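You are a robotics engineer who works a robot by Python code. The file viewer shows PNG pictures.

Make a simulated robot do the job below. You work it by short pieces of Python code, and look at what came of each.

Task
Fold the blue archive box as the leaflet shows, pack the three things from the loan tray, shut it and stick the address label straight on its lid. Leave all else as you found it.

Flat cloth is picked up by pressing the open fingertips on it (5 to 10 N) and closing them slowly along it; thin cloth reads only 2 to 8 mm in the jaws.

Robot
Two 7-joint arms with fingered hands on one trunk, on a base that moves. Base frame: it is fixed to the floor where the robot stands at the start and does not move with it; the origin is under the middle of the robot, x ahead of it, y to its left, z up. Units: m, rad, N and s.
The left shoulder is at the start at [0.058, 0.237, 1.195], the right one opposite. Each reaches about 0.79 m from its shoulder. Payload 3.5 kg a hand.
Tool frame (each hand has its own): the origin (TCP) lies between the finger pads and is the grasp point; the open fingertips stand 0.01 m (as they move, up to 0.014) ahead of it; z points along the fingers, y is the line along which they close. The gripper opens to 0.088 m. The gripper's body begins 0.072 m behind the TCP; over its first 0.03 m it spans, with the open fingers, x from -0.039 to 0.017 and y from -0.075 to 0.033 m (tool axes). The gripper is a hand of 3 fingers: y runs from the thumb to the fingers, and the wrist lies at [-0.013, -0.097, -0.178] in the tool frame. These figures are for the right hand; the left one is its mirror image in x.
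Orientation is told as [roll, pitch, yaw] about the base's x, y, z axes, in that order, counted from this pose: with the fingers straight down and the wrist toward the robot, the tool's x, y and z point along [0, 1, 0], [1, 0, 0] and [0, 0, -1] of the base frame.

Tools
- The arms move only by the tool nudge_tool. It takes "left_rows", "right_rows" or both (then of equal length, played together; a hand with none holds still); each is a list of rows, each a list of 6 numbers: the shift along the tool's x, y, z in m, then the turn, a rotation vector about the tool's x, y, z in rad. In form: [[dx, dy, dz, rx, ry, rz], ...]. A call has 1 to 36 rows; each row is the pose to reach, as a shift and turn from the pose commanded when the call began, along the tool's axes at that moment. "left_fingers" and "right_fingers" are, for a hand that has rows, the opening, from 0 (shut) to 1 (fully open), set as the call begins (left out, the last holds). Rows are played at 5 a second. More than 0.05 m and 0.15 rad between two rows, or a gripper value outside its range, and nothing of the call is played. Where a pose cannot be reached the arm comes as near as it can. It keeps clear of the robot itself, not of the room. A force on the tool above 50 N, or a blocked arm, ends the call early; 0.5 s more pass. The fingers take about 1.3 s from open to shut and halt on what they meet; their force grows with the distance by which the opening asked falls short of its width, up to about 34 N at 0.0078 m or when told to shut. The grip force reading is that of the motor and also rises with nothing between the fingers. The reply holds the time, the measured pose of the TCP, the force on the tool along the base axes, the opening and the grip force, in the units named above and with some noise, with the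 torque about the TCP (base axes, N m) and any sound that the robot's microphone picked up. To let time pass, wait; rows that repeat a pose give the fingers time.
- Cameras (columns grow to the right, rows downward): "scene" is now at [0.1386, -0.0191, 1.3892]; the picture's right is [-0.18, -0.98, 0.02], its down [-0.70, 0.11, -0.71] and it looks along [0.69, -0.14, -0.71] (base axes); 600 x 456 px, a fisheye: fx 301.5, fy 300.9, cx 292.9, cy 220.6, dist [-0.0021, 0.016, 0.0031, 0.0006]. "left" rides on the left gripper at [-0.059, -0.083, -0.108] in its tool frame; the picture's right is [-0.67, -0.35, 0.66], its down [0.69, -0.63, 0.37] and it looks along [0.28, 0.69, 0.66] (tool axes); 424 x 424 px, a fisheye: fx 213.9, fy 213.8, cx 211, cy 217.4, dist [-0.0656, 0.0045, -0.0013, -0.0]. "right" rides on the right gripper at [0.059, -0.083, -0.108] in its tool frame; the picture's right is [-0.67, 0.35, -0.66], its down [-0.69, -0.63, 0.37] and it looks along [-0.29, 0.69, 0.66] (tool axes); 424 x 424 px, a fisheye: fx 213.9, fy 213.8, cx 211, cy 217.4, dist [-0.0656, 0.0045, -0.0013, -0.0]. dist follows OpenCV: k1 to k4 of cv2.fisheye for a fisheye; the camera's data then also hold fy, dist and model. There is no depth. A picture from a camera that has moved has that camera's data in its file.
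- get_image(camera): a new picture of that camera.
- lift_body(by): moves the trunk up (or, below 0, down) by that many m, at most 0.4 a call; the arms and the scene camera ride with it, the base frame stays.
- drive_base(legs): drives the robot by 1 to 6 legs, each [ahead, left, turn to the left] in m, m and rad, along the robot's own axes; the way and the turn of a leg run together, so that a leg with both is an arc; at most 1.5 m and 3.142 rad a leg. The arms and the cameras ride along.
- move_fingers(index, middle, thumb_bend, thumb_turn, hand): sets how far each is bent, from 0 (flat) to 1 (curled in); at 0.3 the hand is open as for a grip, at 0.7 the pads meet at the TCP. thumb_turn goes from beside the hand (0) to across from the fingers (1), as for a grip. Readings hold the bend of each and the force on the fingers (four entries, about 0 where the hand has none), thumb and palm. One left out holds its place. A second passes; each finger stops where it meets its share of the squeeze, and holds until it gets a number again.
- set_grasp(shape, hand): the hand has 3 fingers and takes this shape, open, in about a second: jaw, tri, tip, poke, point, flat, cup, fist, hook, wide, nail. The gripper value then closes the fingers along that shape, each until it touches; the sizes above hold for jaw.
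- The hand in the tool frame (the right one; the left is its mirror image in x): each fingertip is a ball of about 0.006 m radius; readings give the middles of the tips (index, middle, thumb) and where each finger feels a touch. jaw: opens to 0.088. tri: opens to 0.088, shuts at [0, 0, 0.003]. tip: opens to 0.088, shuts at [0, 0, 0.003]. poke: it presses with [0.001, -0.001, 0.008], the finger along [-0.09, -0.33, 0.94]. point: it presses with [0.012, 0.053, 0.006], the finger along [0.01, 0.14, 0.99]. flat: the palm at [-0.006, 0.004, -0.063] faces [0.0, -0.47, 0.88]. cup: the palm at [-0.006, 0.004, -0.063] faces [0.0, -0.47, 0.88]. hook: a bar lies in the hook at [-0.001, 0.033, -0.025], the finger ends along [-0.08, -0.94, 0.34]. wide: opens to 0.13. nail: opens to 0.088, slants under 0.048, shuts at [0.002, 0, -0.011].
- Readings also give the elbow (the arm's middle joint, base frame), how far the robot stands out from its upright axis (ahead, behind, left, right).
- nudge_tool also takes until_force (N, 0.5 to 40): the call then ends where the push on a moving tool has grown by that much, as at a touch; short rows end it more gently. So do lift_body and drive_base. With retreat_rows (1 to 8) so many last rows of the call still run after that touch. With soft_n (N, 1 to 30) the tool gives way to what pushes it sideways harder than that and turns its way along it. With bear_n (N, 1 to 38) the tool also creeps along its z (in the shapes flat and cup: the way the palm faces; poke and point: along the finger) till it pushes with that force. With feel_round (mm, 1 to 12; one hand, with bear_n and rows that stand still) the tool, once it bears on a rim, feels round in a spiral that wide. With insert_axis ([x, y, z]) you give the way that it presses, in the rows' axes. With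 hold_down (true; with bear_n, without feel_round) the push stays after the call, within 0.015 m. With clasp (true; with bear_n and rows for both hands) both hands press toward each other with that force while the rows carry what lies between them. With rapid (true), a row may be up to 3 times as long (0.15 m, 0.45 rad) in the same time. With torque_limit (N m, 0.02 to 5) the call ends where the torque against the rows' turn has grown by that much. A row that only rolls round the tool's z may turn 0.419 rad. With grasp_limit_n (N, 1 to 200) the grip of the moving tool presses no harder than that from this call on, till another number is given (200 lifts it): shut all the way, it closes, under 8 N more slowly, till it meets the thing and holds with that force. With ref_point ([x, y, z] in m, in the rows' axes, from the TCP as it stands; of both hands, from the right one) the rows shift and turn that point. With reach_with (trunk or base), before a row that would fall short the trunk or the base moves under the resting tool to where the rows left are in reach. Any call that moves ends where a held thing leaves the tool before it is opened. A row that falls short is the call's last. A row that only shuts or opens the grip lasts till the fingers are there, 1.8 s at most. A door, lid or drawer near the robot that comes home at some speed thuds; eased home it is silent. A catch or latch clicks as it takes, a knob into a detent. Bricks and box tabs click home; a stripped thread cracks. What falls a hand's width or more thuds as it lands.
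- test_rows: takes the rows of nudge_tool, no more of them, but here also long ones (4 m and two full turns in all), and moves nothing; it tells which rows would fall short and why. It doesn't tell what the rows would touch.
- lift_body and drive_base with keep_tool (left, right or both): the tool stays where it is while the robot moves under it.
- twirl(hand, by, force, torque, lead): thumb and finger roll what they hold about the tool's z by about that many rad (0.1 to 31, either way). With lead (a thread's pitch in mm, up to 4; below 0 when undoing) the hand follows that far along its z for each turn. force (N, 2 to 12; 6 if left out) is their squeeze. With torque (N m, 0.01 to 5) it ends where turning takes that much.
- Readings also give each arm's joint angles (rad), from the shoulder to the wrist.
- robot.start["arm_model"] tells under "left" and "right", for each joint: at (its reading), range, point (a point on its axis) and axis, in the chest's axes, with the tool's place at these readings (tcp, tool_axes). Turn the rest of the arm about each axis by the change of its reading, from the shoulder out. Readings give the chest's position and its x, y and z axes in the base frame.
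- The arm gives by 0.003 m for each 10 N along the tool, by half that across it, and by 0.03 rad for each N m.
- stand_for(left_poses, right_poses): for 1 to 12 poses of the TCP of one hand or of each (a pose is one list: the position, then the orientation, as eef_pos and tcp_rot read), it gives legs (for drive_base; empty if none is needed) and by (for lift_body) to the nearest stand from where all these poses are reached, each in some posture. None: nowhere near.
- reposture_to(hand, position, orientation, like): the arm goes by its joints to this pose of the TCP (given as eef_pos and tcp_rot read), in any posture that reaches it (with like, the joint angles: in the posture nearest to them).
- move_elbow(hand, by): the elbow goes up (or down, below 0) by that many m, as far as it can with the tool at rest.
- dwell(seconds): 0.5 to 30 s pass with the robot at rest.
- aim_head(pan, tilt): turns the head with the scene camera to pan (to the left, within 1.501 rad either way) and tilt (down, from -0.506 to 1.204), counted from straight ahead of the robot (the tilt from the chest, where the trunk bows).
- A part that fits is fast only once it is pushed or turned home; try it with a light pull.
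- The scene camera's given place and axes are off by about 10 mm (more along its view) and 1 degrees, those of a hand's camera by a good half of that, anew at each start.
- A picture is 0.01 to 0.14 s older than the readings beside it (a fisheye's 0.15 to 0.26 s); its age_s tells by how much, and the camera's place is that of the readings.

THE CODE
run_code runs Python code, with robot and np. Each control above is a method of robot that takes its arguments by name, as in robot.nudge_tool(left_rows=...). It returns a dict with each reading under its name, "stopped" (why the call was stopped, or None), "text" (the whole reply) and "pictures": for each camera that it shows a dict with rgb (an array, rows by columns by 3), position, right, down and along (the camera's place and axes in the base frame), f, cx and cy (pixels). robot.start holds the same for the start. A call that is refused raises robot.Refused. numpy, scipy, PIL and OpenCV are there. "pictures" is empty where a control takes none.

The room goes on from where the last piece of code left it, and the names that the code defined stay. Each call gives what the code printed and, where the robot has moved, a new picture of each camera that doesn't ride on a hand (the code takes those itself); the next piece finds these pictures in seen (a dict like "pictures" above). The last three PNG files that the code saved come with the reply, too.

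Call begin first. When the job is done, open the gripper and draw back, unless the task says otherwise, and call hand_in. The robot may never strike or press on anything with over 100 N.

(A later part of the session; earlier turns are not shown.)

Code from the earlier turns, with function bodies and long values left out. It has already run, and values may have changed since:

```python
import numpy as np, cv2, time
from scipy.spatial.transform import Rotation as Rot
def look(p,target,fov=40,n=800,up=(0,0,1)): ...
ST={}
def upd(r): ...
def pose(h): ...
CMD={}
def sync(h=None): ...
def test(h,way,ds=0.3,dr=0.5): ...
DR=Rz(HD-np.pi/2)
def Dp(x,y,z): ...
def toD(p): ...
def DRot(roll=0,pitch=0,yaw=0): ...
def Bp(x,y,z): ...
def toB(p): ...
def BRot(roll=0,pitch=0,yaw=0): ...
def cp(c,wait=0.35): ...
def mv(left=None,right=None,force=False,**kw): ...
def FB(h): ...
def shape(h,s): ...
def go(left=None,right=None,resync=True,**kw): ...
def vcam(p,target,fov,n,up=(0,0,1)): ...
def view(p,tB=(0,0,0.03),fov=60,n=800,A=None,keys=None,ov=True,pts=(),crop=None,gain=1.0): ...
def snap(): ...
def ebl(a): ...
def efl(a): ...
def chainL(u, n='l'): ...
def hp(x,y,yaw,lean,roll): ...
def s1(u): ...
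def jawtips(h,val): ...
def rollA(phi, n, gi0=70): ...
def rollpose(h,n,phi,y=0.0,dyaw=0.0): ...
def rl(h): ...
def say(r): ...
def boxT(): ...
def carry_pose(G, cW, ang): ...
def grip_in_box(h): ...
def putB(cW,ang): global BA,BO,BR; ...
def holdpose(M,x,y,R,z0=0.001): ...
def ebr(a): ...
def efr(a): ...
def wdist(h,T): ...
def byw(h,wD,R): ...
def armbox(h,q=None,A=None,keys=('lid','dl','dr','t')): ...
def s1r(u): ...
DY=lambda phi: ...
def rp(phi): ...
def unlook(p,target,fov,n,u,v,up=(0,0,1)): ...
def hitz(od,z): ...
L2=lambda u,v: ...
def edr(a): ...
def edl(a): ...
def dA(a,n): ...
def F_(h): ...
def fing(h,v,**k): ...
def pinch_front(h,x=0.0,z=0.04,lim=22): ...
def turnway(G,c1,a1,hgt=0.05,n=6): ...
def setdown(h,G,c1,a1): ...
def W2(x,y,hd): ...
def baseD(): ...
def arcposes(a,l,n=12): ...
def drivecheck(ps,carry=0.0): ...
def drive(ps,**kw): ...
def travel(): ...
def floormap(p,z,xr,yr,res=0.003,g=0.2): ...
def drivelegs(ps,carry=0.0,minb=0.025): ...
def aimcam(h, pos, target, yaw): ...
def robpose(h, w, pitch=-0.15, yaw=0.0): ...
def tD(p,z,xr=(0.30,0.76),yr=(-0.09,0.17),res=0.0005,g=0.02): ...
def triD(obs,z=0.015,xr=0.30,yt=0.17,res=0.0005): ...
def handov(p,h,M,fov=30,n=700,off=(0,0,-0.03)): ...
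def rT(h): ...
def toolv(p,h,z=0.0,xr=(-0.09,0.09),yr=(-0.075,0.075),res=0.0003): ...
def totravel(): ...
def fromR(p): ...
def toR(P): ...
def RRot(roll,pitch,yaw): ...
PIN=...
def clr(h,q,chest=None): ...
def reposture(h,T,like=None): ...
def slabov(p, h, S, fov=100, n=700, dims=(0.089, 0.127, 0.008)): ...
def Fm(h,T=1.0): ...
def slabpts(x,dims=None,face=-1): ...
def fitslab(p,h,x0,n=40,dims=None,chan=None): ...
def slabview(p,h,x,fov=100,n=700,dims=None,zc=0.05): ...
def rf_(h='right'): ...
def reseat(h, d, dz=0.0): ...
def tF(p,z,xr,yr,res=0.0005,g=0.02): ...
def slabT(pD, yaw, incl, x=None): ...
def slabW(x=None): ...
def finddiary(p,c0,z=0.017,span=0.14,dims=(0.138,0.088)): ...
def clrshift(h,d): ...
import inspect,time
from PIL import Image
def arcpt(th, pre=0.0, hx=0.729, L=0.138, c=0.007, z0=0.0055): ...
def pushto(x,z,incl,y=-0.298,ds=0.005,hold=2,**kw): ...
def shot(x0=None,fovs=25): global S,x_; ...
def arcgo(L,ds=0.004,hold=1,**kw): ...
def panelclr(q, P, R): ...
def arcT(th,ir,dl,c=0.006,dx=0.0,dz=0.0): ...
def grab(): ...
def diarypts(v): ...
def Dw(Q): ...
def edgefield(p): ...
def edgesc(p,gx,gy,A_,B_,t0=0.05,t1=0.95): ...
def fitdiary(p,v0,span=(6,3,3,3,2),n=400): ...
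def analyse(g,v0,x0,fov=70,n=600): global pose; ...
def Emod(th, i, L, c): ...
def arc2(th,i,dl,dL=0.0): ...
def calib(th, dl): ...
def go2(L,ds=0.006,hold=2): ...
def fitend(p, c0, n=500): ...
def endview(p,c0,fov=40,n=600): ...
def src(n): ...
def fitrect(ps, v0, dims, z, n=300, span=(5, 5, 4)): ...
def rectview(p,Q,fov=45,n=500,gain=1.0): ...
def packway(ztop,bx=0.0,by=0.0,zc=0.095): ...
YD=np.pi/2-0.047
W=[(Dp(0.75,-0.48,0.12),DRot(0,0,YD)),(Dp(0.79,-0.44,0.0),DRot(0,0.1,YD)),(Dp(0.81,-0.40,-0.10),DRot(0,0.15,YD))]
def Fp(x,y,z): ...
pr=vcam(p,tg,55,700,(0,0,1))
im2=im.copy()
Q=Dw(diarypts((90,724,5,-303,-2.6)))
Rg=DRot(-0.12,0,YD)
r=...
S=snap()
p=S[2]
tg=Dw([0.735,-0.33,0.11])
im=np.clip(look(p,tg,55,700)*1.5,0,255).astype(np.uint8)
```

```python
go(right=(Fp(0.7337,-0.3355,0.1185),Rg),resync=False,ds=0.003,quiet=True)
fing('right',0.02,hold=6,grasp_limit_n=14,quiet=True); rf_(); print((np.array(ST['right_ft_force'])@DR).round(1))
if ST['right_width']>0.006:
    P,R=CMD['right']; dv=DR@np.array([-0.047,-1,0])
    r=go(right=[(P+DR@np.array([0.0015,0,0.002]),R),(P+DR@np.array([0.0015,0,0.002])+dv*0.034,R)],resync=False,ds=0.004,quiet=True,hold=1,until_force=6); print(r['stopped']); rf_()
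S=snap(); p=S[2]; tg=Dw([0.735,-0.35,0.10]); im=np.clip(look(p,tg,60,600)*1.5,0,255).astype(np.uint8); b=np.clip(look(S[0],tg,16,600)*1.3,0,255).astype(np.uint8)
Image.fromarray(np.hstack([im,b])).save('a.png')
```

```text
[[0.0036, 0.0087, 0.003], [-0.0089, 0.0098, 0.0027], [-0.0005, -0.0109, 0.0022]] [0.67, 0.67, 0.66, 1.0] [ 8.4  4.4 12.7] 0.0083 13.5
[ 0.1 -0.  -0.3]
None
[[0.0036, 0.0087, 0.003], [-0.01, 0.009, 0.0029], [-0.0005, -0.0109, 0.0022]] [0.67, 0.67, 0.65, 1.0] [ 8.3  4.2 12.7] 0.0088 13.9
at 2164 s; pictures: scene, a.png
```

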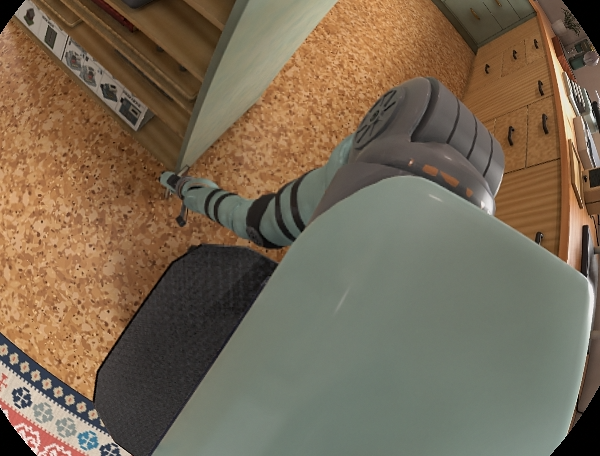

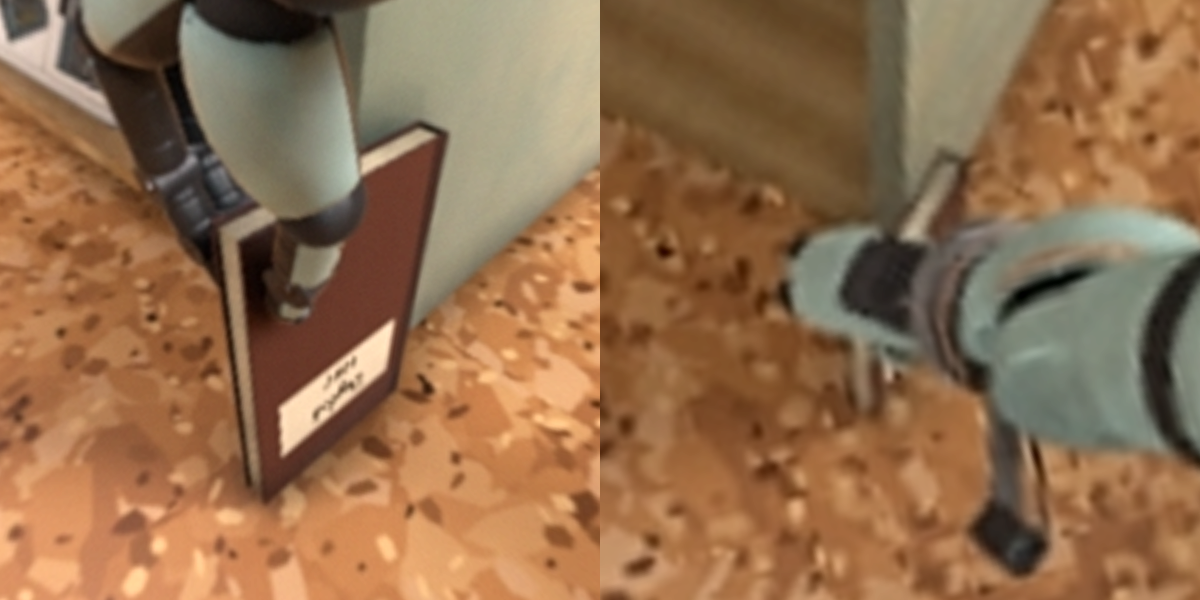

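```python
P,R=CMD['right']
go(right=(P+dv*0.012,R),resync=False,ds=0.004,quiet=True)
P,R=CMD['right']; r=go(right=(P+[0,0,-0.006],R),resync=False,ds=0.0015,until_force=2,quiet=True); print(r['stopped'],(toD(pose('right')[0])+[0,0,0.885]).round(4))
fing('right',0.17,hold=4,quiet=True); rf_(); time.sleep(0.3); p=cp('right',0)
gx,gy=edgefield(p)
from scipy.optimize import minimize
def facepts(v): return Dw(np.array([(0,-44,0),(0,44,0),(0,44,138),(0,-44,138)])@Rot.from_euler('yz',np.radians([v[3],v[4]])).as_matrix().T*0.001+v[:3]*0.001)
def sc(v):
    Q=facepts(v); return -(edgesc(p,gx,gy,Q[0],Q[1])+edgesc(p,gx,gy,Q[1],Q[2])+edgesc(p,gx,gy,Q[3],Q[0])+edgesc(p,gx,gy,Q[2],Q[3],0.02,0.3))+0.01*(v[2]-5)**2+0.02*v[3]**2
v0=np.array([739,-348,5,0,-2.7]); rs=np.random.RandomState(0); c=sorted([v0+rs.uniform(-1,1,5)*[3,4,2,1,2] for i in range(300)],key=sc)[0]; v=minimize(sc,c,method='Nelder-Mead',options=dict(initial_simplex=np.vstack([c,c+np.eye(5)]),maxfev=300)).x; print(v.round(1))
tg=Dw([0.735,-0.35,0.10]); im=np.clip(look(p,tg,60,600)*1.5,0,255).astype(np.uint8); pr=vcam(p,tg,60,600,(0,0,1)); cv2.polylines(im,[np.round(pr(facepts(v))).astype(np.int32)],True,(0,255,0),1); Image.fromarray(im).save('a.png')
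print(test('right',[(Fp(0.7335,-0.349,0.111),DRot(0,0,YD))],0.012,0.14).split('\n')[0][:200])
```

```text
stopped in row 3 (right hand): the force on the tool changed by as much as was asked; the commanded pose now lies on the row's line, as far along as the tool got [ 0.7324 -0.3811  0.1185]
[[0.0054, 0.0133, 0.0029], [-0.0085, 0.0126, 0.003], [-0.0004, -0.0136, 0.0021]] [0.64, 0.64, 0.63, 1.0] [0. 0. 0.] 0.0158 0.0
[ 742.4 -347.6    5.7   -0.4   -4.2]
every row is in reach
at 2172 s; pictures: scene, a.png
```

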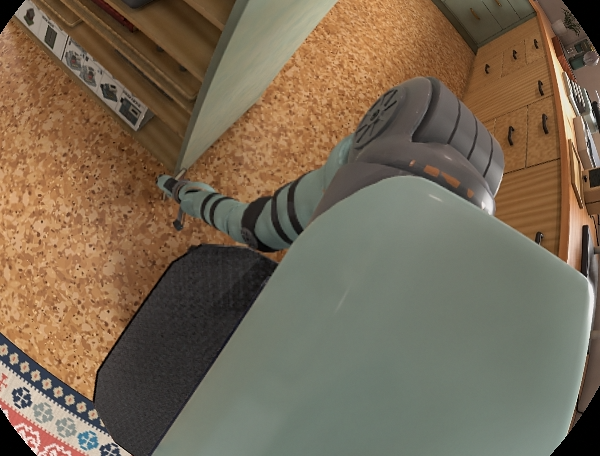

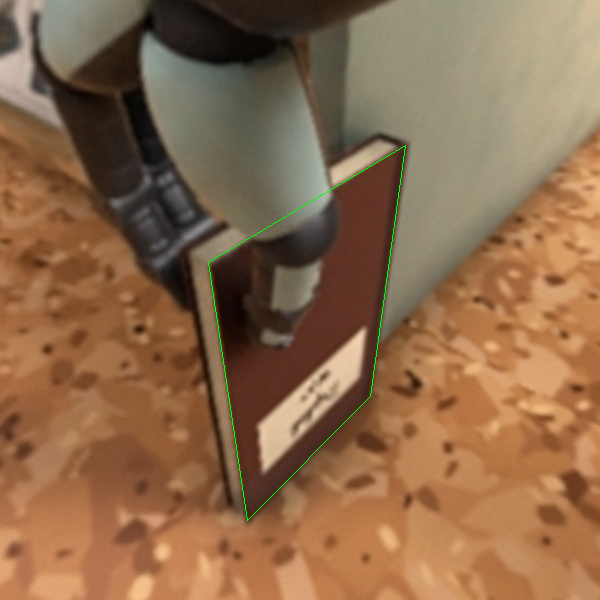

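```python
fing('right',0.25,hold=2,quiet=True)
r=go(right=[(Fp(0.7338,-0.365,0.116),DRot(-0.06,0,YD-0.01)),(Fp(0.735,-0.3495,0.1115),DRot(0,0,YD-0.02))],resync=False,ds=0.004,dr=0.03,quiet=True,until_force=2.5,hold=1); print(r['stopped'],(toD(pose('right')[0])+[0,0,0.885]).round(4)); rf_()
fing('right',0.02,hold=6,grasp_limit_n=18,quiet=True); rf_(); print((np.array(ST['right_ft_force'])@DR).round(1))
P,R=CMD['right']
r=go(right=[(P+DR@np.array([0.002,-0.002,0.01]),R),(P+DR@np.array([0.02,-0.012,0.03]),R),(P+DR@np.array([0.06,-0.02,0.07]),R)],resync=False,ds=0.008,quiet=True,hold=1); rf_()
time.sleep(0.3); p=cp('right',0); DD=(0.088,0.138,0.0125)
Image.fromarray(slabview(p,'right',np.array([-1,29,0,0,0,-1]),fov=100,n=600,dims=DD)).save('a.png')
```

```text
None [ 0.7357 -0.3498  0.1118]
[[0.005, 0.017, 0.0025], [-0.0094, 0.0163, 0.0033], [-0.0003, -0.0187, 0.0021]] [0.6, 0.61, 0.6, 1.0] [0.1 0.  0. ] 0.0222 0.0
[[0.0069, 0.0096, 0.0027], [-0.0093, 0.0108, 0.0028], [-0.0004, -0.0096, 0.0018]] [0.67, 0.66, 0.65, 1.0] [10.5  6.  16.7] 0.0086 18.2
[-0.2 -0.  -0.6]
[[0.0043, 0.0097, 0.0037], [-0.0097, 0.01, 0.0031], [-0.0004, -0.0096, 0.0018]] [0.67, 0.67, 0.65, 1.0] [11.2  5.7 17. ] 0.0087 18.0
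at 2185 s; pictures: scene, a.png
```

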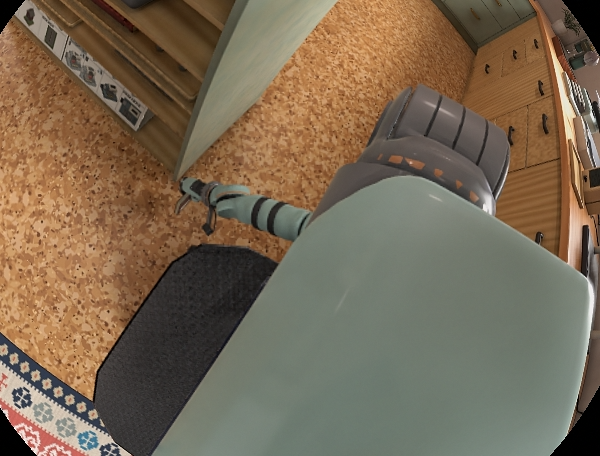

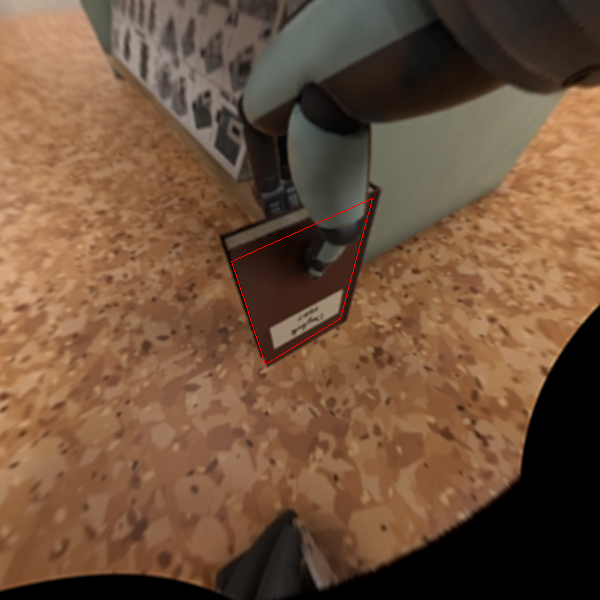

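```python
upd(robot.dwell(seconds=8)); p2=cp('right',0); rf_()
P,R=pose('right'); tg=P+R@np.array([0,0,0.03]); a=look(p,tg,70,600,-R[:,2]); b=look(p2,tg,70,600,-R[:,2])
Image.fromarray(np.hstack([a,b,np.abs(a.astype(int)-b).clip(0,63).astype(np.uint8)*4])).save('a.png')
```

```text
[[0.0043, 0.0086, 0.0028], [-0.0096, 0.0098, 0.0031], [-0.0001, -0.0104, 0.002]] [0.68, 0.67, 0.65, 1.0] [10.2  5.7 15.8] 0.0097 18.1
at 2195 s; pictures: scene, a.png
```

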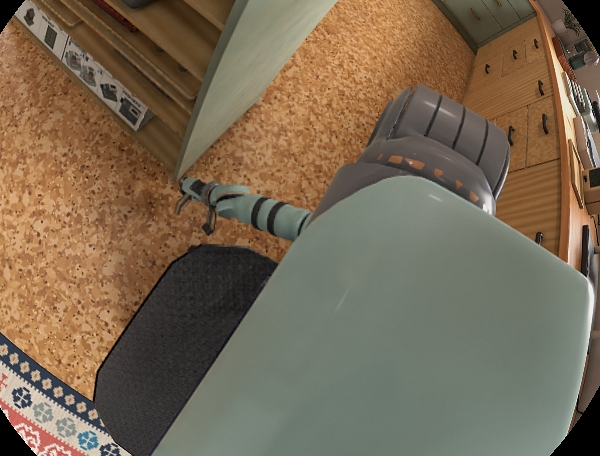

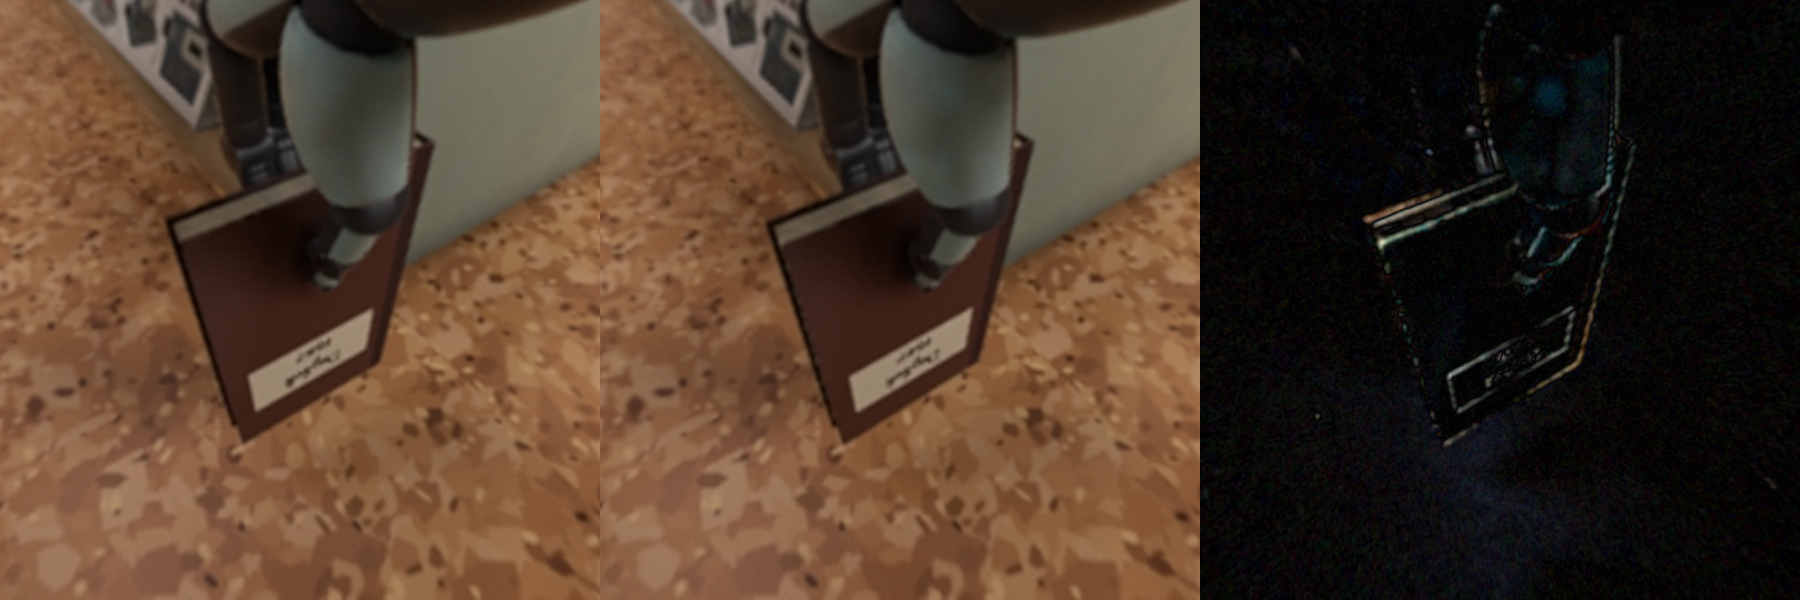

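```python
r=go(right=[(Fp(0.81,-0.39,0.26),DRot(0,0.05,YD)),(Fp(0.81,-0.41,0.34),DRot(0,0.05,YD))],resync=False,ds=0.025,quiet=True)
r=upd(robot.lift_body(by=0.25)); sync(); print(r['stopped'],toD(pose('right')[0]).round(3))
W=[(Dp(0.78,-0.44,-0.15),DRot(0,0.0,YD)),(Dp(0.70,-0.47,0.0),DRot(0,-0.1,YD)),(Dp(0.64,-0.48,0.15),DRot(0,-0.2,YD))]
t_=test('right',W,0.03,0.14).split('\n')[0][:200]; print(t_)
if t_.startswith('every'):
    r=go(right=W,resync=False,ds=0.03,quiet=True); print(r['stopped'])
rf_(); p3=cp('right',0); P,R=pose('right'); c=look(p3,P+R@np.array([0,0,0.03]),70,600,-R[:,2]); Image.fromarray(np.hstack([b,c])).save('a.png')
ps=[W2(1.05,-0.88,2.45),W2(0.6,-0.95,np.pi/2),W2(-0.04,-0.93,np.pi/2-0.03),W2(-0.04,-0.80,np.pi/2-0.03)]
for o in drivecheck(ps,0.11): print(o)
print(toD(pose('left')[0]).round(3),ST['right_joint angles'],ST['stands out'])
```

```text
None [ 0.811 -0.41  -0.295]
every row is in reach
None
[[0.0077, 0.0085, 0.0023], [-0.009, 0.0102, 0.0022], [0.0008, -0.0105, 0.0023]] [0.68, 0.67, 0.65, 1.0] [11.8  5.1 16.8] 0.0094 18.0
{'leaflet': 0.085, 'holder': 0.683, 'box': 0.474, 'base': 0.147}
{'leaflet': 0.002, 'holder': 0.478, 'box': 0.187, 'base': 0.287}
{'leaflet': 0.004, 'holder': -0.013, 'box': 0.041, 'base': 0.32}
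{'leaflet': 0.077, 'holder': -0.09, 'box': 0.018, 'base': 0.205}
[ 0.513 -0.869  0.11 ] [0.696, 0.216, -0.159, 2.307, 1.203, -2.721, 1.576] [0.641, 0.246, 0.354, 0.335]
at 2207 s; pictures: scene, a.png
```

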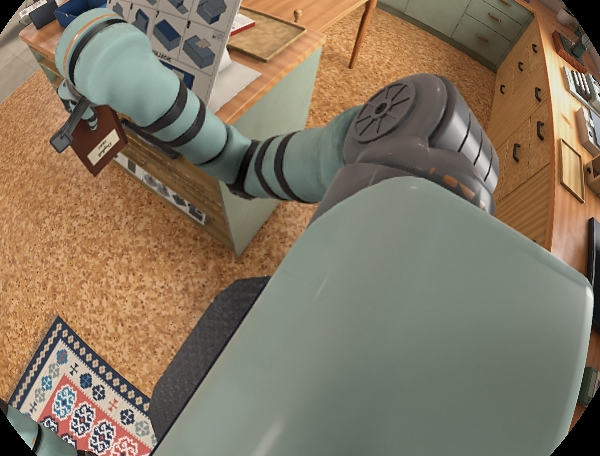

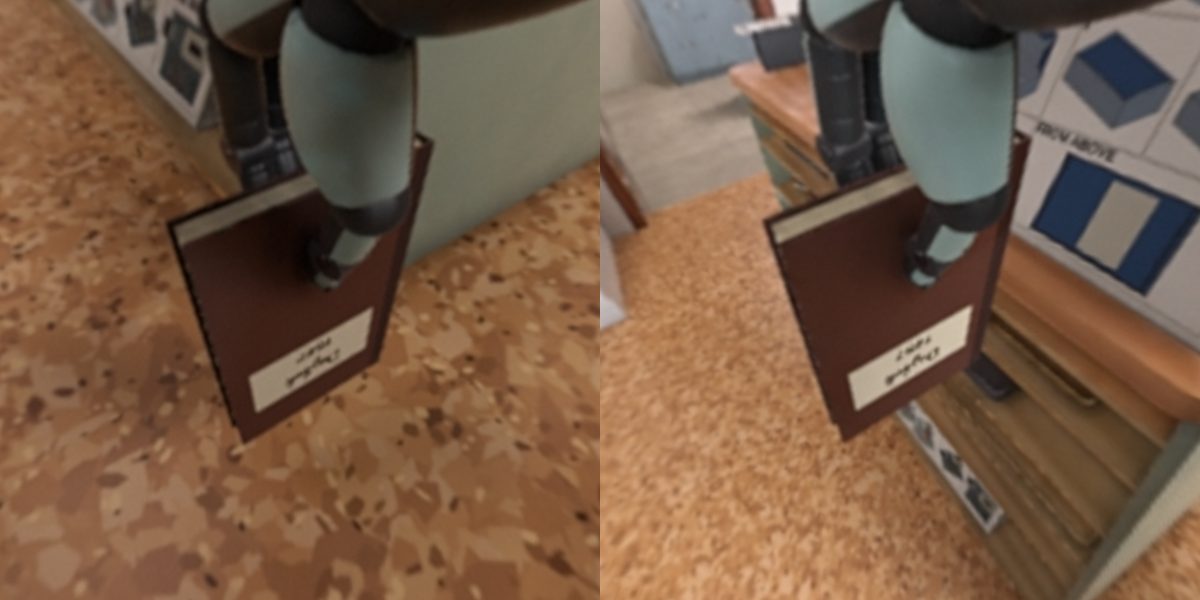

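```python
r=upd(robot.lift_body(by=ST['trunk travel left (down, up)'][1])); sync(); print(r['stopped'])
go(right=robpose('right',(0.30,-0.22,0.41),-0.15),left=robpose('left',(0.31,0.24,0.55),-0.9),ds=0.03,quiet=True)
ps=[W2(1.05,-0.88,2.45),W2(0.6,-0.92,np.pi/2),W2(-0.04,-0.90,np.pi/2-0.03),W2(-0.04,-0.79,np.pi/2-0.03)]
ck=drivecheck(ps,0.11); print([min(o.values()) for o in ck])
if min(min(o.values()) for o in ck)>0.05:
    r=drive(ps); rf_(); upd(robot.aim_head(pan=-0.15,tilt=0.7))
p3=cp('right',0); P,R=pose('right'); c=look(p3,P+R@np.array([0,0,0.03]),70,600,-R[:,2]); Image.fromarray(np.hstack([b,c])).save('a.png')
```

```text
None
[0.112, 0.168, 0.17, 0.111]
base D [-0.056 -0.803  1.548] None
[[0.0011, 0.0088, 0.0035], [-0.0093, 0.0083, 0.002], [-0.001, -0.0095, 0.0015]] [0.67, 0.68, 0.65, 1.0] [11.7  5.2 15.5] 0.0086 18.2
at 2226 s; pictures: scene, a.png
```

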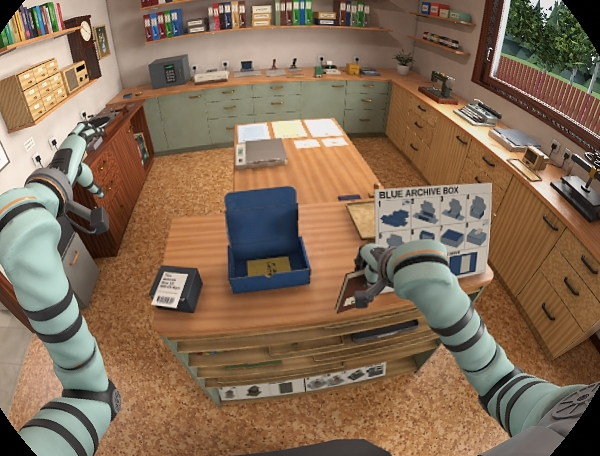

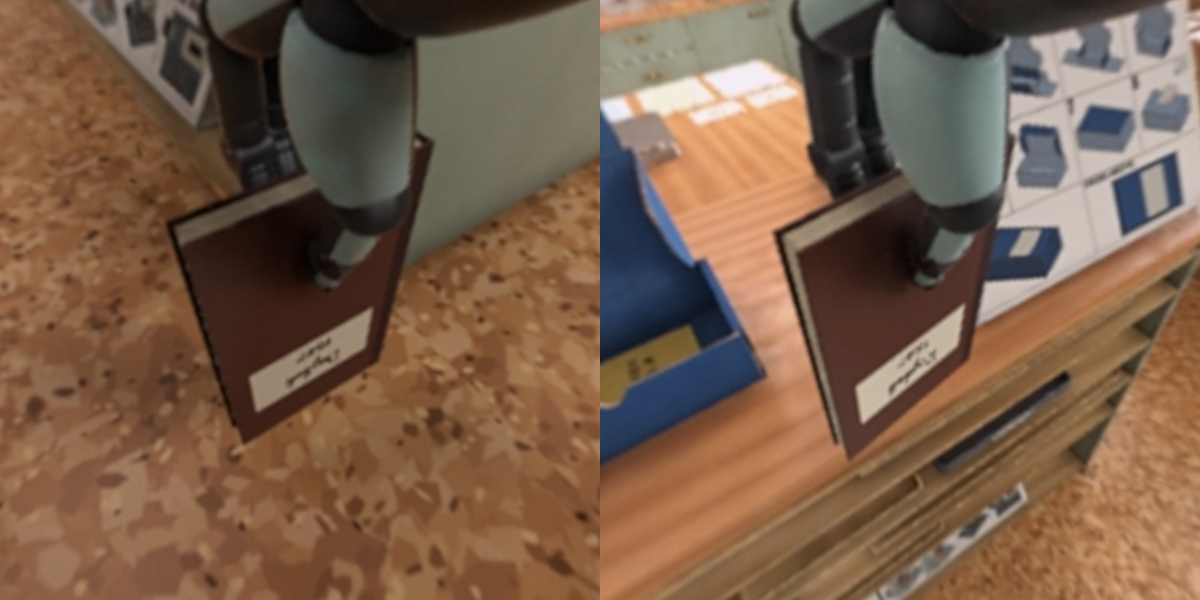

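```python
Rv=DRot(0,0,-0.05)
r=go(right=[(Dp(0.175,-0.30,0.17),DRot(0,-0.05,-0.05)),(Dp(0.18,-0.265,0.125),Rv)],ds=0.03,quiet=True)
r=go(right=(Dp(0.18,-0.265,0.095),Rv),resync=False,ds=0.004,until_force=2.5,quiet=True); print(r['stopped'],toD(pose('right')[0]).round(4)); rf_()
time.sleep(0.3); p3=cp('right',0); P,R=pose('right'); c=look(p3,P+R@np.array([0,0,0.03]),70,600,-R[:,2]); Image.fromarray(np.hstack([b,c])).save('a.png')
```

```text
stopped in row 6 (right hand): the force on the tool changed by as much as was asked; the commanded pose now lies on the row's line, as far along as the tool got [ 0.1796 -0.2629  0.1083]
[[0.0035, 0.0087, 0.0032], [-0.0085, 0.0102, 0.0029], [-0.0009, -0.0097, 0.0019]] [0.68, 0.67, 0.65, 1.0] [11.  5. 16.] 0.0094 18.5
at 2232 s; pictures: scene, a.png
```

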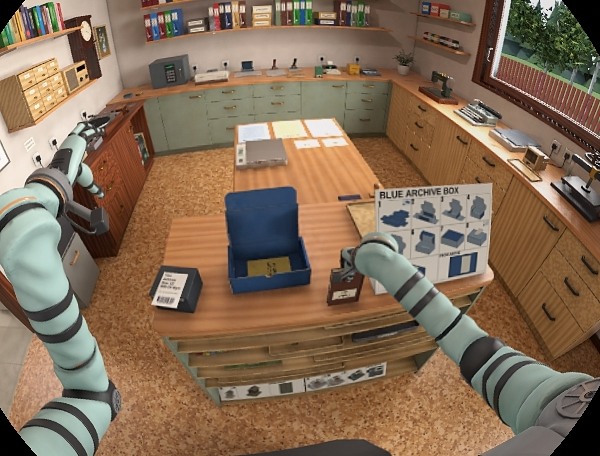

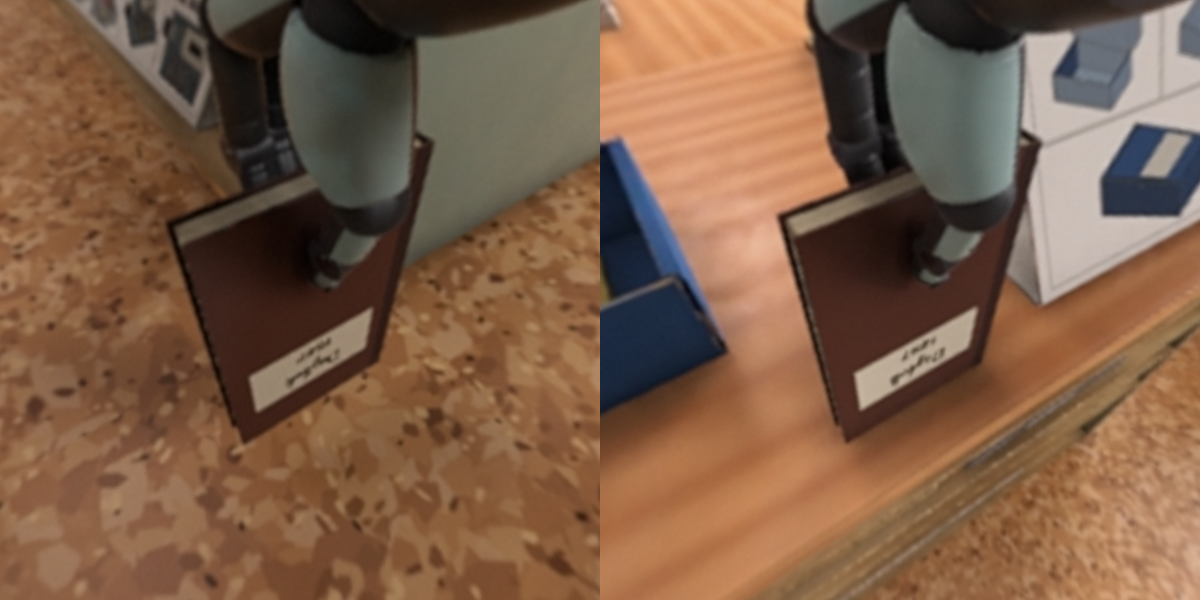

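```python
go(right=(Dp(0.18,-0.265,0.118),Rv),resync=False,quiet=True)
r=upd(robot.lift_body(by=-0.21,keep_tool='right')); sync(); print(r['stopped'],toD(pose('right')[0]).round(3),toD(pose('left')[0]).round(3))
yaw=-0.12; RH=DRot(0,-np.pi/2-0.03,yaw)
W=[(Dp(0.175,-0.285,0.118),DRot(0,-0.4,-0.08)),(Dp(0.17,-0.305,0.10),DRot(0,-0.85,-0.1)),(Dp(0.167,-0.32,0.065),DRot(0,-1.27,yaw)),(Dp(0.165,-0.32,0.028),RH)]
t_=test('right',W+[(Dp(0.165,-0.32,0.0),RH)],0.03,0.14).split('\n')[0][:200]; print(t_)
if t_.startswith('every'):
    go(right=W,ds=0.02,dr=0.1,quiet=True)
    r=go(right=(Dp(0.165,-0.319,0.0),RH),resync=False,ds=0.003,quiet=True,until_force=3.5,hold=1); print(r['stopped'],toD(pose('right')[0]).round(4),ST['right_ft_force']); rf_()
time.sleep(0.3); p=cp('right',0); s=cp('scene',0); P,R=pose('right')
a=look(p,P,60,600,-R[:,2]); b=np.asarray(tD(s,0.01,(0.0,0.3),(-0.42,-0.12),0.0005,0.02))
Image.fromarray(np.hstack([a,b])).save('a.png')
```

```text
None [ 0.18  -0.267  0.119] [-0.27  -0.287  0.307]
every row is in reach
stopped in row 11 (right hand): the force on the tool changed by as much as was asked; the commanded pose now lies on the row's line, as far along as the tool got [ 0.1633 -0.318   0.0009] [-0.3, 0.8, 0.2]
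[[0.0061, 0.0094, 0.0037], [-0.0094, 0.0108, 0.0021], [-0.0004, -0.0106, 0.0018]] [0.68, 0.68, 0.65, 1.0] [10.9  5.1 16.1] 0.0099 18.1
at 2246 s; pictures: scene, a.png
```

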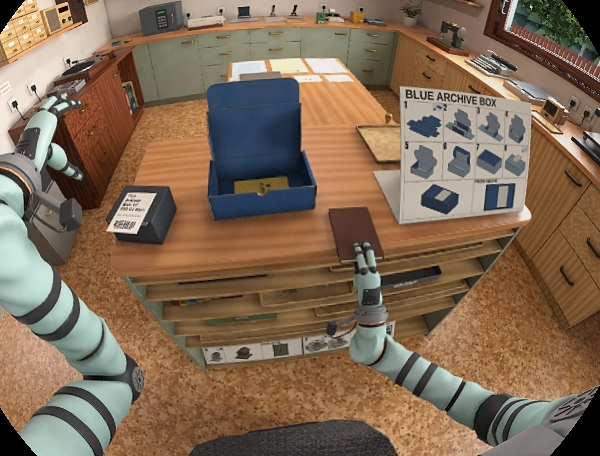

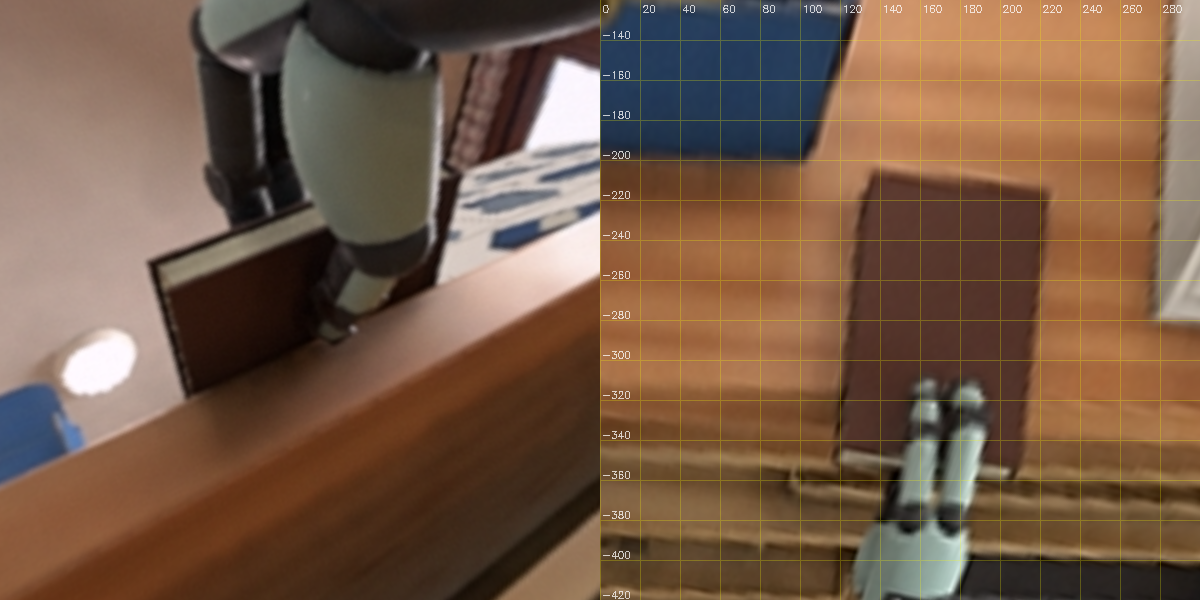

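```python
P,R=CMD['right']; go(right=(P+DR@np.array([0,-0.001,0.0015]),R),resync=False,quiet=True)
fing('right',0.18,hold=4,quiet=True); rf_(); fing('right',0.4,hold=3,quiet=True)
P,R=CMD['right']; go(right=(P+DR@np.array([-0.005,-0.05,0.0]),R),resync=False,ds=0.01,quiet=True); print(ST.get('heard'))
P,R=CMD['right']
W=[(P+DR@np.array([0,-0.02,0.05]),R),(Dp(0.16,-0.35,0.11),DRot(0,-1.1,-0.1)),(Dp(0.155,-0.31,0.15),DRot(0,-0.6,-0.05)),(Dp(0.13,-0.22,0.17),DRot(0,-0.1,0.1))]
mv(right=W,ds=0.03,dr=0.13,quiet=True)
shape('right','wide')
r=upd(robot.drive_base(legs=[[0.075,-0.01,0]],keep_tool='right')); sync(); print(r['stopped'],baseD())
r=upd(robot.lift_body(by=0.05,keep_tool='right')); sync()
mv(right=(Dp(0.05,-0.19,0.16),DRot(0,0.15,0.1)),quiet=True,hold=1)
S=snap()
for p in (S[2],S[0]): vd,Q=fitrect([p],(169,-279,83),(0.138,0.088),0.010); print(vd.round(1))
Image.fromarray(np.hstack([rectview(S[0],Q,30,500),rectview(S[2],Q,45,500),view(S[2],(0,0,0.03),80,500,gain=1.5)])).save('a.png')
```

```text
[[0.0058, 0.0132, 0.0036], [-0.0086, 0.013, 0.0035], [-0.0001, -0.0146, 0.0027]] [0.63, 0.63, 0.64, 1.0] [0.  0.  0.2] 0.0137 0.1
None
None [-0.041 -0.727  1.55 ]
[ 172.2 -278.7   84.1]
[ 168.9 -279.8   83.7]
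at 2264 s; pictures: scene, a.png
```

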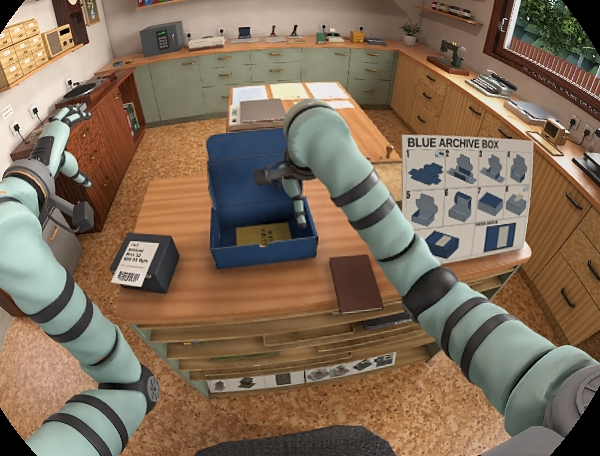

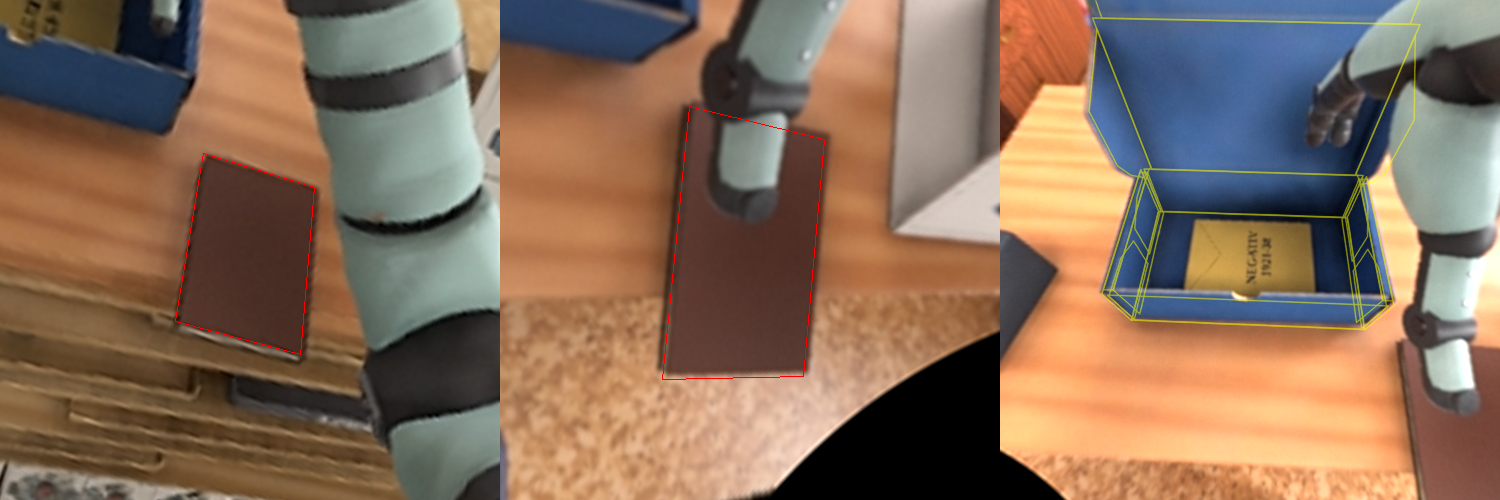

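```python
ce=np.array([0.170,-0.279]); RE=DRot(0,0,np.radians(84))
W=[(Dp(0.10,-0.24,0.15),DRot(0,0.05,0.6)),(Dp(ce[0],ce[1],0.10),DRot(0,0,1.1)),(Dp(ce[0],ce[1],0.04),RE)]
mv(right=W,ds=0.03,rf=0.80,quiet=True,hold=1); rf_()
S=snap(); vd,Q=fitrect([S[2]],(170,-279,84),(0.139,0.089),0.012); print(vd.round(1))
Image.fromarray(np.hstack([rectview(S[2],Q,70,600),rectview(S[0],Q,25,600)])).save('a.png')
```

```text
[[0.005, 0.0585, -0.0026], [-0.0091, 0.0586, -0.0005], [-0.0009, -0.0572, -0.0023]] [0.25, 0.25, 0.0, 1.0] [0.  0.  0.1] 0.1047 0.1
[ 173.6 -275.8   84. ]
at 2269 s; pictures: scene, a.png
```

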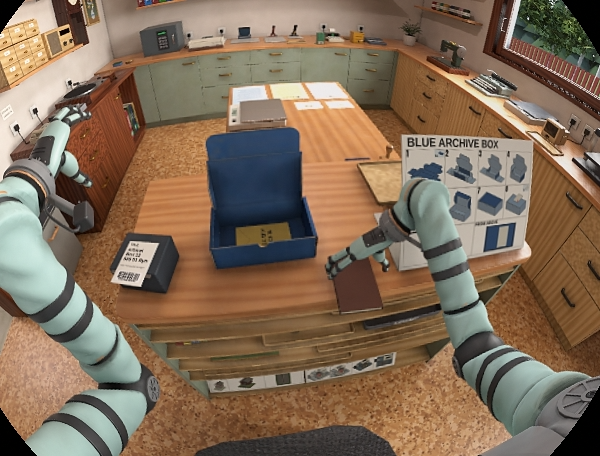

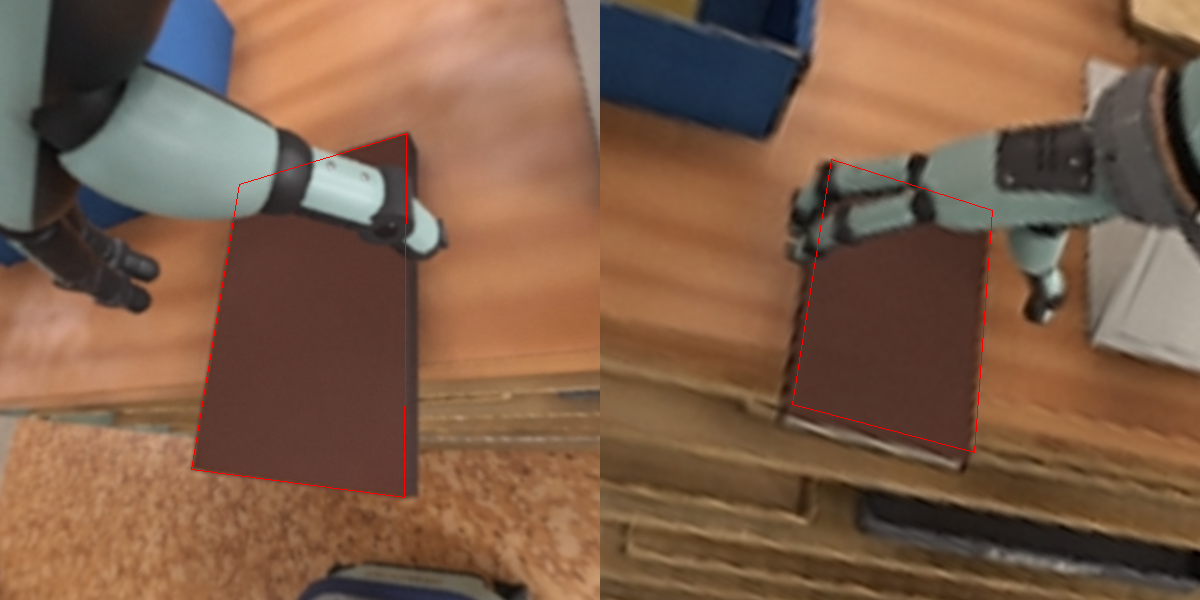

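```python
ce=np.array([0.1715,-0.2765])
go(right=(Dp(ce[0],ce[1],0.016),RE),resync=False,ds=0.006,quiet=True,until_force=3,rf=0.78)
r=go(right=(Dp(ce[0],ce[1],-0.008),RE),resync=False,ds=0.002,quiet=True,until_force=2.5); z=toD(pose('right')[0])[2]; print(r['stopped'] is not None,round(z,4))
go(right=(Dp(ce[0],ce[1],z+0.004),RE),resync=False,quiet=True)
fing('right',0.45,hold=5,grasp_limit_n=17,quiet=True); rf_(); print(ST['right_ft_force'],toD(pose('right')[0]).round(4))
ok=0.08<ST['right_width']<0.093 and z<0.006
if ok:
    W=packway(0.02,zc=0.10)
    r=go(right=W[:1],resync=False,ds=0.006,quiet=True); p0=cp('right',0); rf_()
    r=go(right=W[1:],resync=False,ds=0.022,dr=0.14,quiet=True); print(r['stopped'],ST['right_width'])
    if not r['stopped']:
        r=go(right=(Bp(0,0.0005,0.032),BRot(0,0,0)),resync=False,ds=0.008,until_force=3,quiet=True); print(r['stopped'],toB(pose('right')[0]),FB('right').round(1))
        if not r['stopped']:
            r=go(right=(Bp(0,0.0005,0.012),BRot(0,0,0)),resync=False,ds=0.003,until_force=3,quiet=True); print(r['stopped'],toB(pose('right')[0]),FB('right').round(1))
rf_(); S=snap()
Image.fromarray(np.hstack([view(S[0],(0,0,0.04),35,600,gain=1.3,ov=False),view(S[2],(0,0,0.03),100,600,gain=1.5,ov=False)])).save('a.png')
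```

```text
True 0.0013
[[0.0055, 0.0497, 0.0015], [-0.0087, 0.0498, 0.0032], [0.0002, -0.0497, 0.0016]] [0.3, 0.3, 0.34, 0.97] [10.7  4.9 17.3] 0.0847 16.7
[1.5, -1.4, 2.6] [ 0.1731 -0.2762  0.0058]
[[0.0055, 0.0497, 0.0015], [-0.0087, 0.0498, 0.0032], [0.0009, -0.0492, 0.0012]] [0.3, 0.3, 0.3, 0.97] [10.6  5.7 16.1] 0.0847 17.0
None 0.0867
None [-0.0009 -0.0001  0.0309] [-0.5 -0.5 -1.2]
stopped in row 5 (right hand): the force on the tool changed by as much as was asked; the commanded pose now lies on the row's line, as far along as the tool got [0.0003 0.0004 0.0235] [-0.4 -0.   0.3]
[[0.0052, 0.0481, 0.0031], [-0.0081, 0.0494, 0.0031], [0.0, -0.0499, 0.0019]] [0.32, 0.31, 0.3, 0.97] [10.3  5.1 15.1] 0.0838 17.4
at 2287 s; pictures: scene, a.png
```

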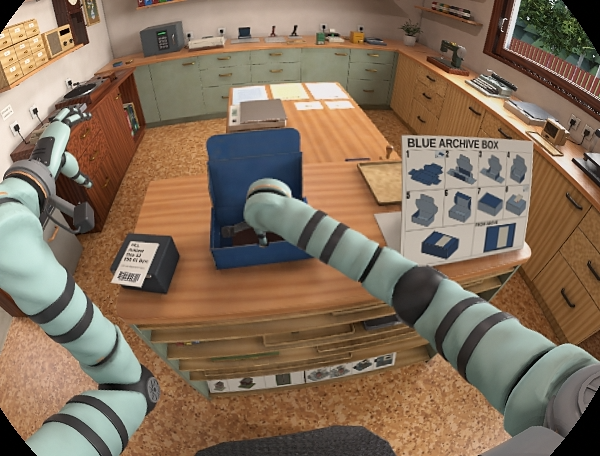

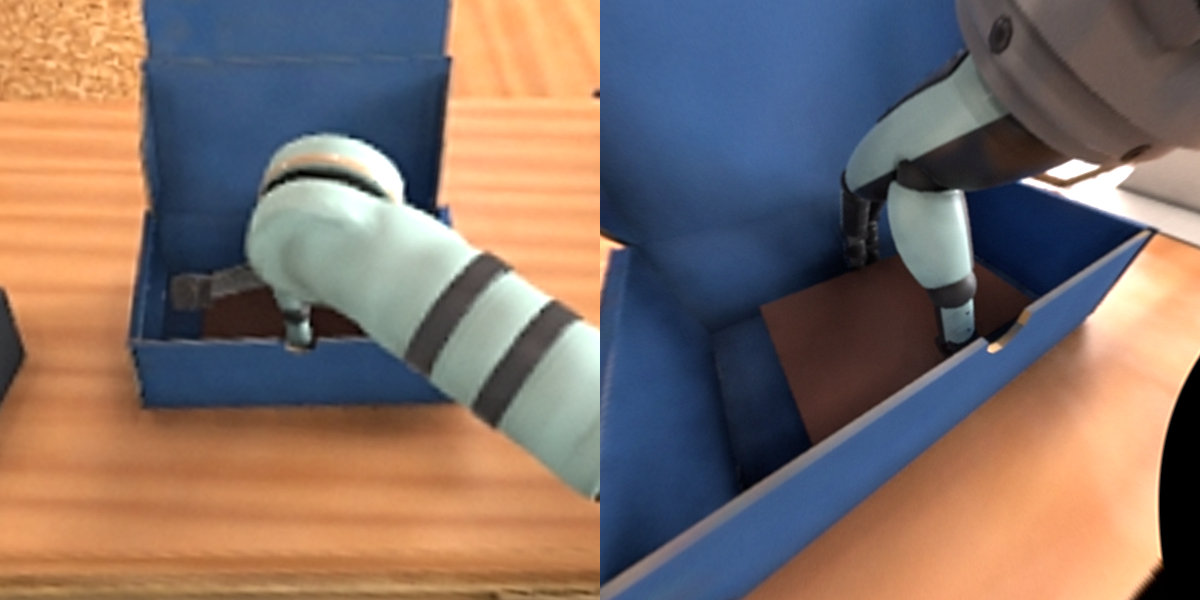

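```python
fing('right',0.745,hold=4,quiet=True); rf_()
r=go(right=(Bp(0,-0.0005,0.09),BRot(0,0,0)),resync=False,ds=0.008,until_force=4,quiet=True); print(r['stopped'])
if not r['stopped']: go(right=(Bp(0.03,-0.06,0.16),BRot(0,0.1,0.05)),resync=False,quiet=True,hold=1)
S=snap()
Image.fromarray(np.hstack([view(S[0],(0,0,0.04),35,600,gain=1.3),view(S[2],(0,0,0.03),80,600,gain=1.5)])).save('a.png')
print([ (toD(np.r_[p[:2],0.885])[:2].round(2).tolist(),round(p[2]-0.265,2)) for p in PIN])
```

```text
[[0.0046, 0.0539, 0.0001], [-0.009, 0.0546, 0.0006], [0.0001, -0.055, -0.0008]] [0.28, 0.27, 0.17, 0.97] [0.  0.1 0.1] 0.096 0.0
None
[([0.6, -1.1], 0.5), ([1.15, -0.85], 1.67), ([1.19, -0.35], 1.92), ([1.19, 0.0], 2.54), ([1.18, -0.01], 3.11), ([1.1, -0.02], 3.11)]
at 2297 s; pictures: scene, a.png
```

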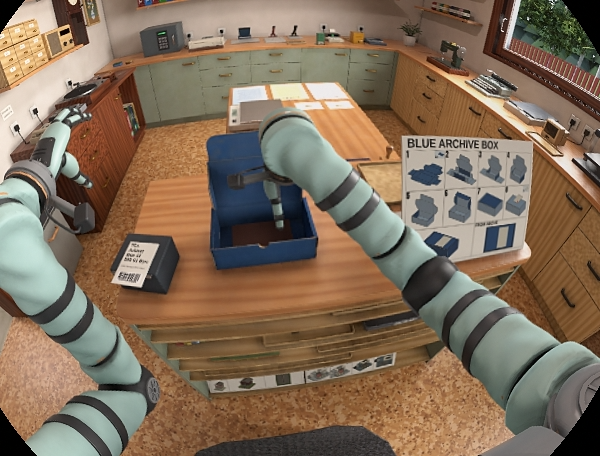

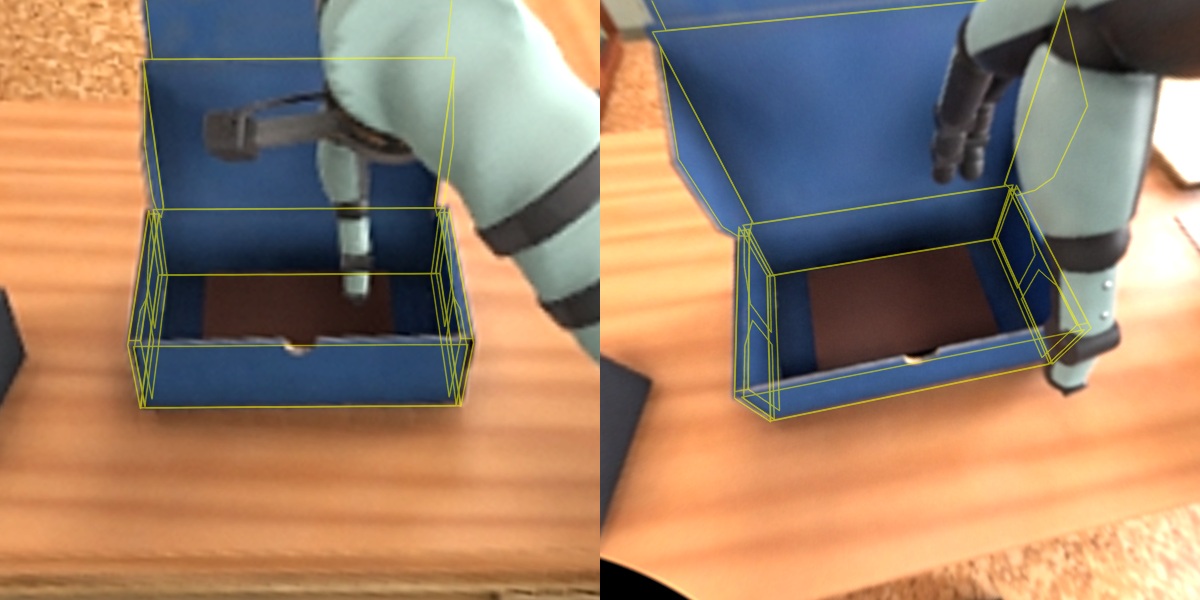

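```python
go(right=(Bp(0.08,-0.14,0.20),BRot(0,0.0,0.0)),resync=False,quiet=True)
r=upd(robot.drive_base(legs=[[-0.15,0,0]])); sync(); print(baseD(),r['stopped'])
r=upd(robot.lift_body(by=ST['trunk travel left (down, up)'][1])); sync(); shape('right','jaw')
mv(right=robpose('right',(0.30,-0.22,0.45),-0.2),left=robpose('left',(0.31,0.24,0.55),-0.9),rf=0.5,quiet=True)
ps=[W2(0.6,-0.92,np.pi/2),W2(1.15,-0.85,1.67),W2(1.19,-0.35,1.92),W2(1.19,0.0,2.54),W2(1.18,0.05,3.11)]
ck=drivecheck(ps,0.0)
for o in ck: print(o)
if min(min(o.values()) for o in ck)>0.04:
    r=drive(ps); upd(robot.aim_head(pan=-0.3,tilt=0.85))
```

```text
[-0.052 -0.876  1.544] None
{'leaflet': 0.289, 'holder': 0.414, 'box': 0.352, 'base': 0.282}
{'leaflet': 0.318, 'holder': 0.751, 'box': 0.531, 'base': 0.158}
{'leaflet': 0.13, 'holder': 1.062, 'box': 0.744, 'base': 0.073}
{'leaflet': 0.119, 'holder': 0.965, 'box': 0.614, 'base': 0.06}
{'leaflet': 0.116, 'holder': 0.937, 'box': 0.588, 'base': 0.076}
base D [ 1.202  0.049 -3.176] None
at 2321 s; pictures: scene
```

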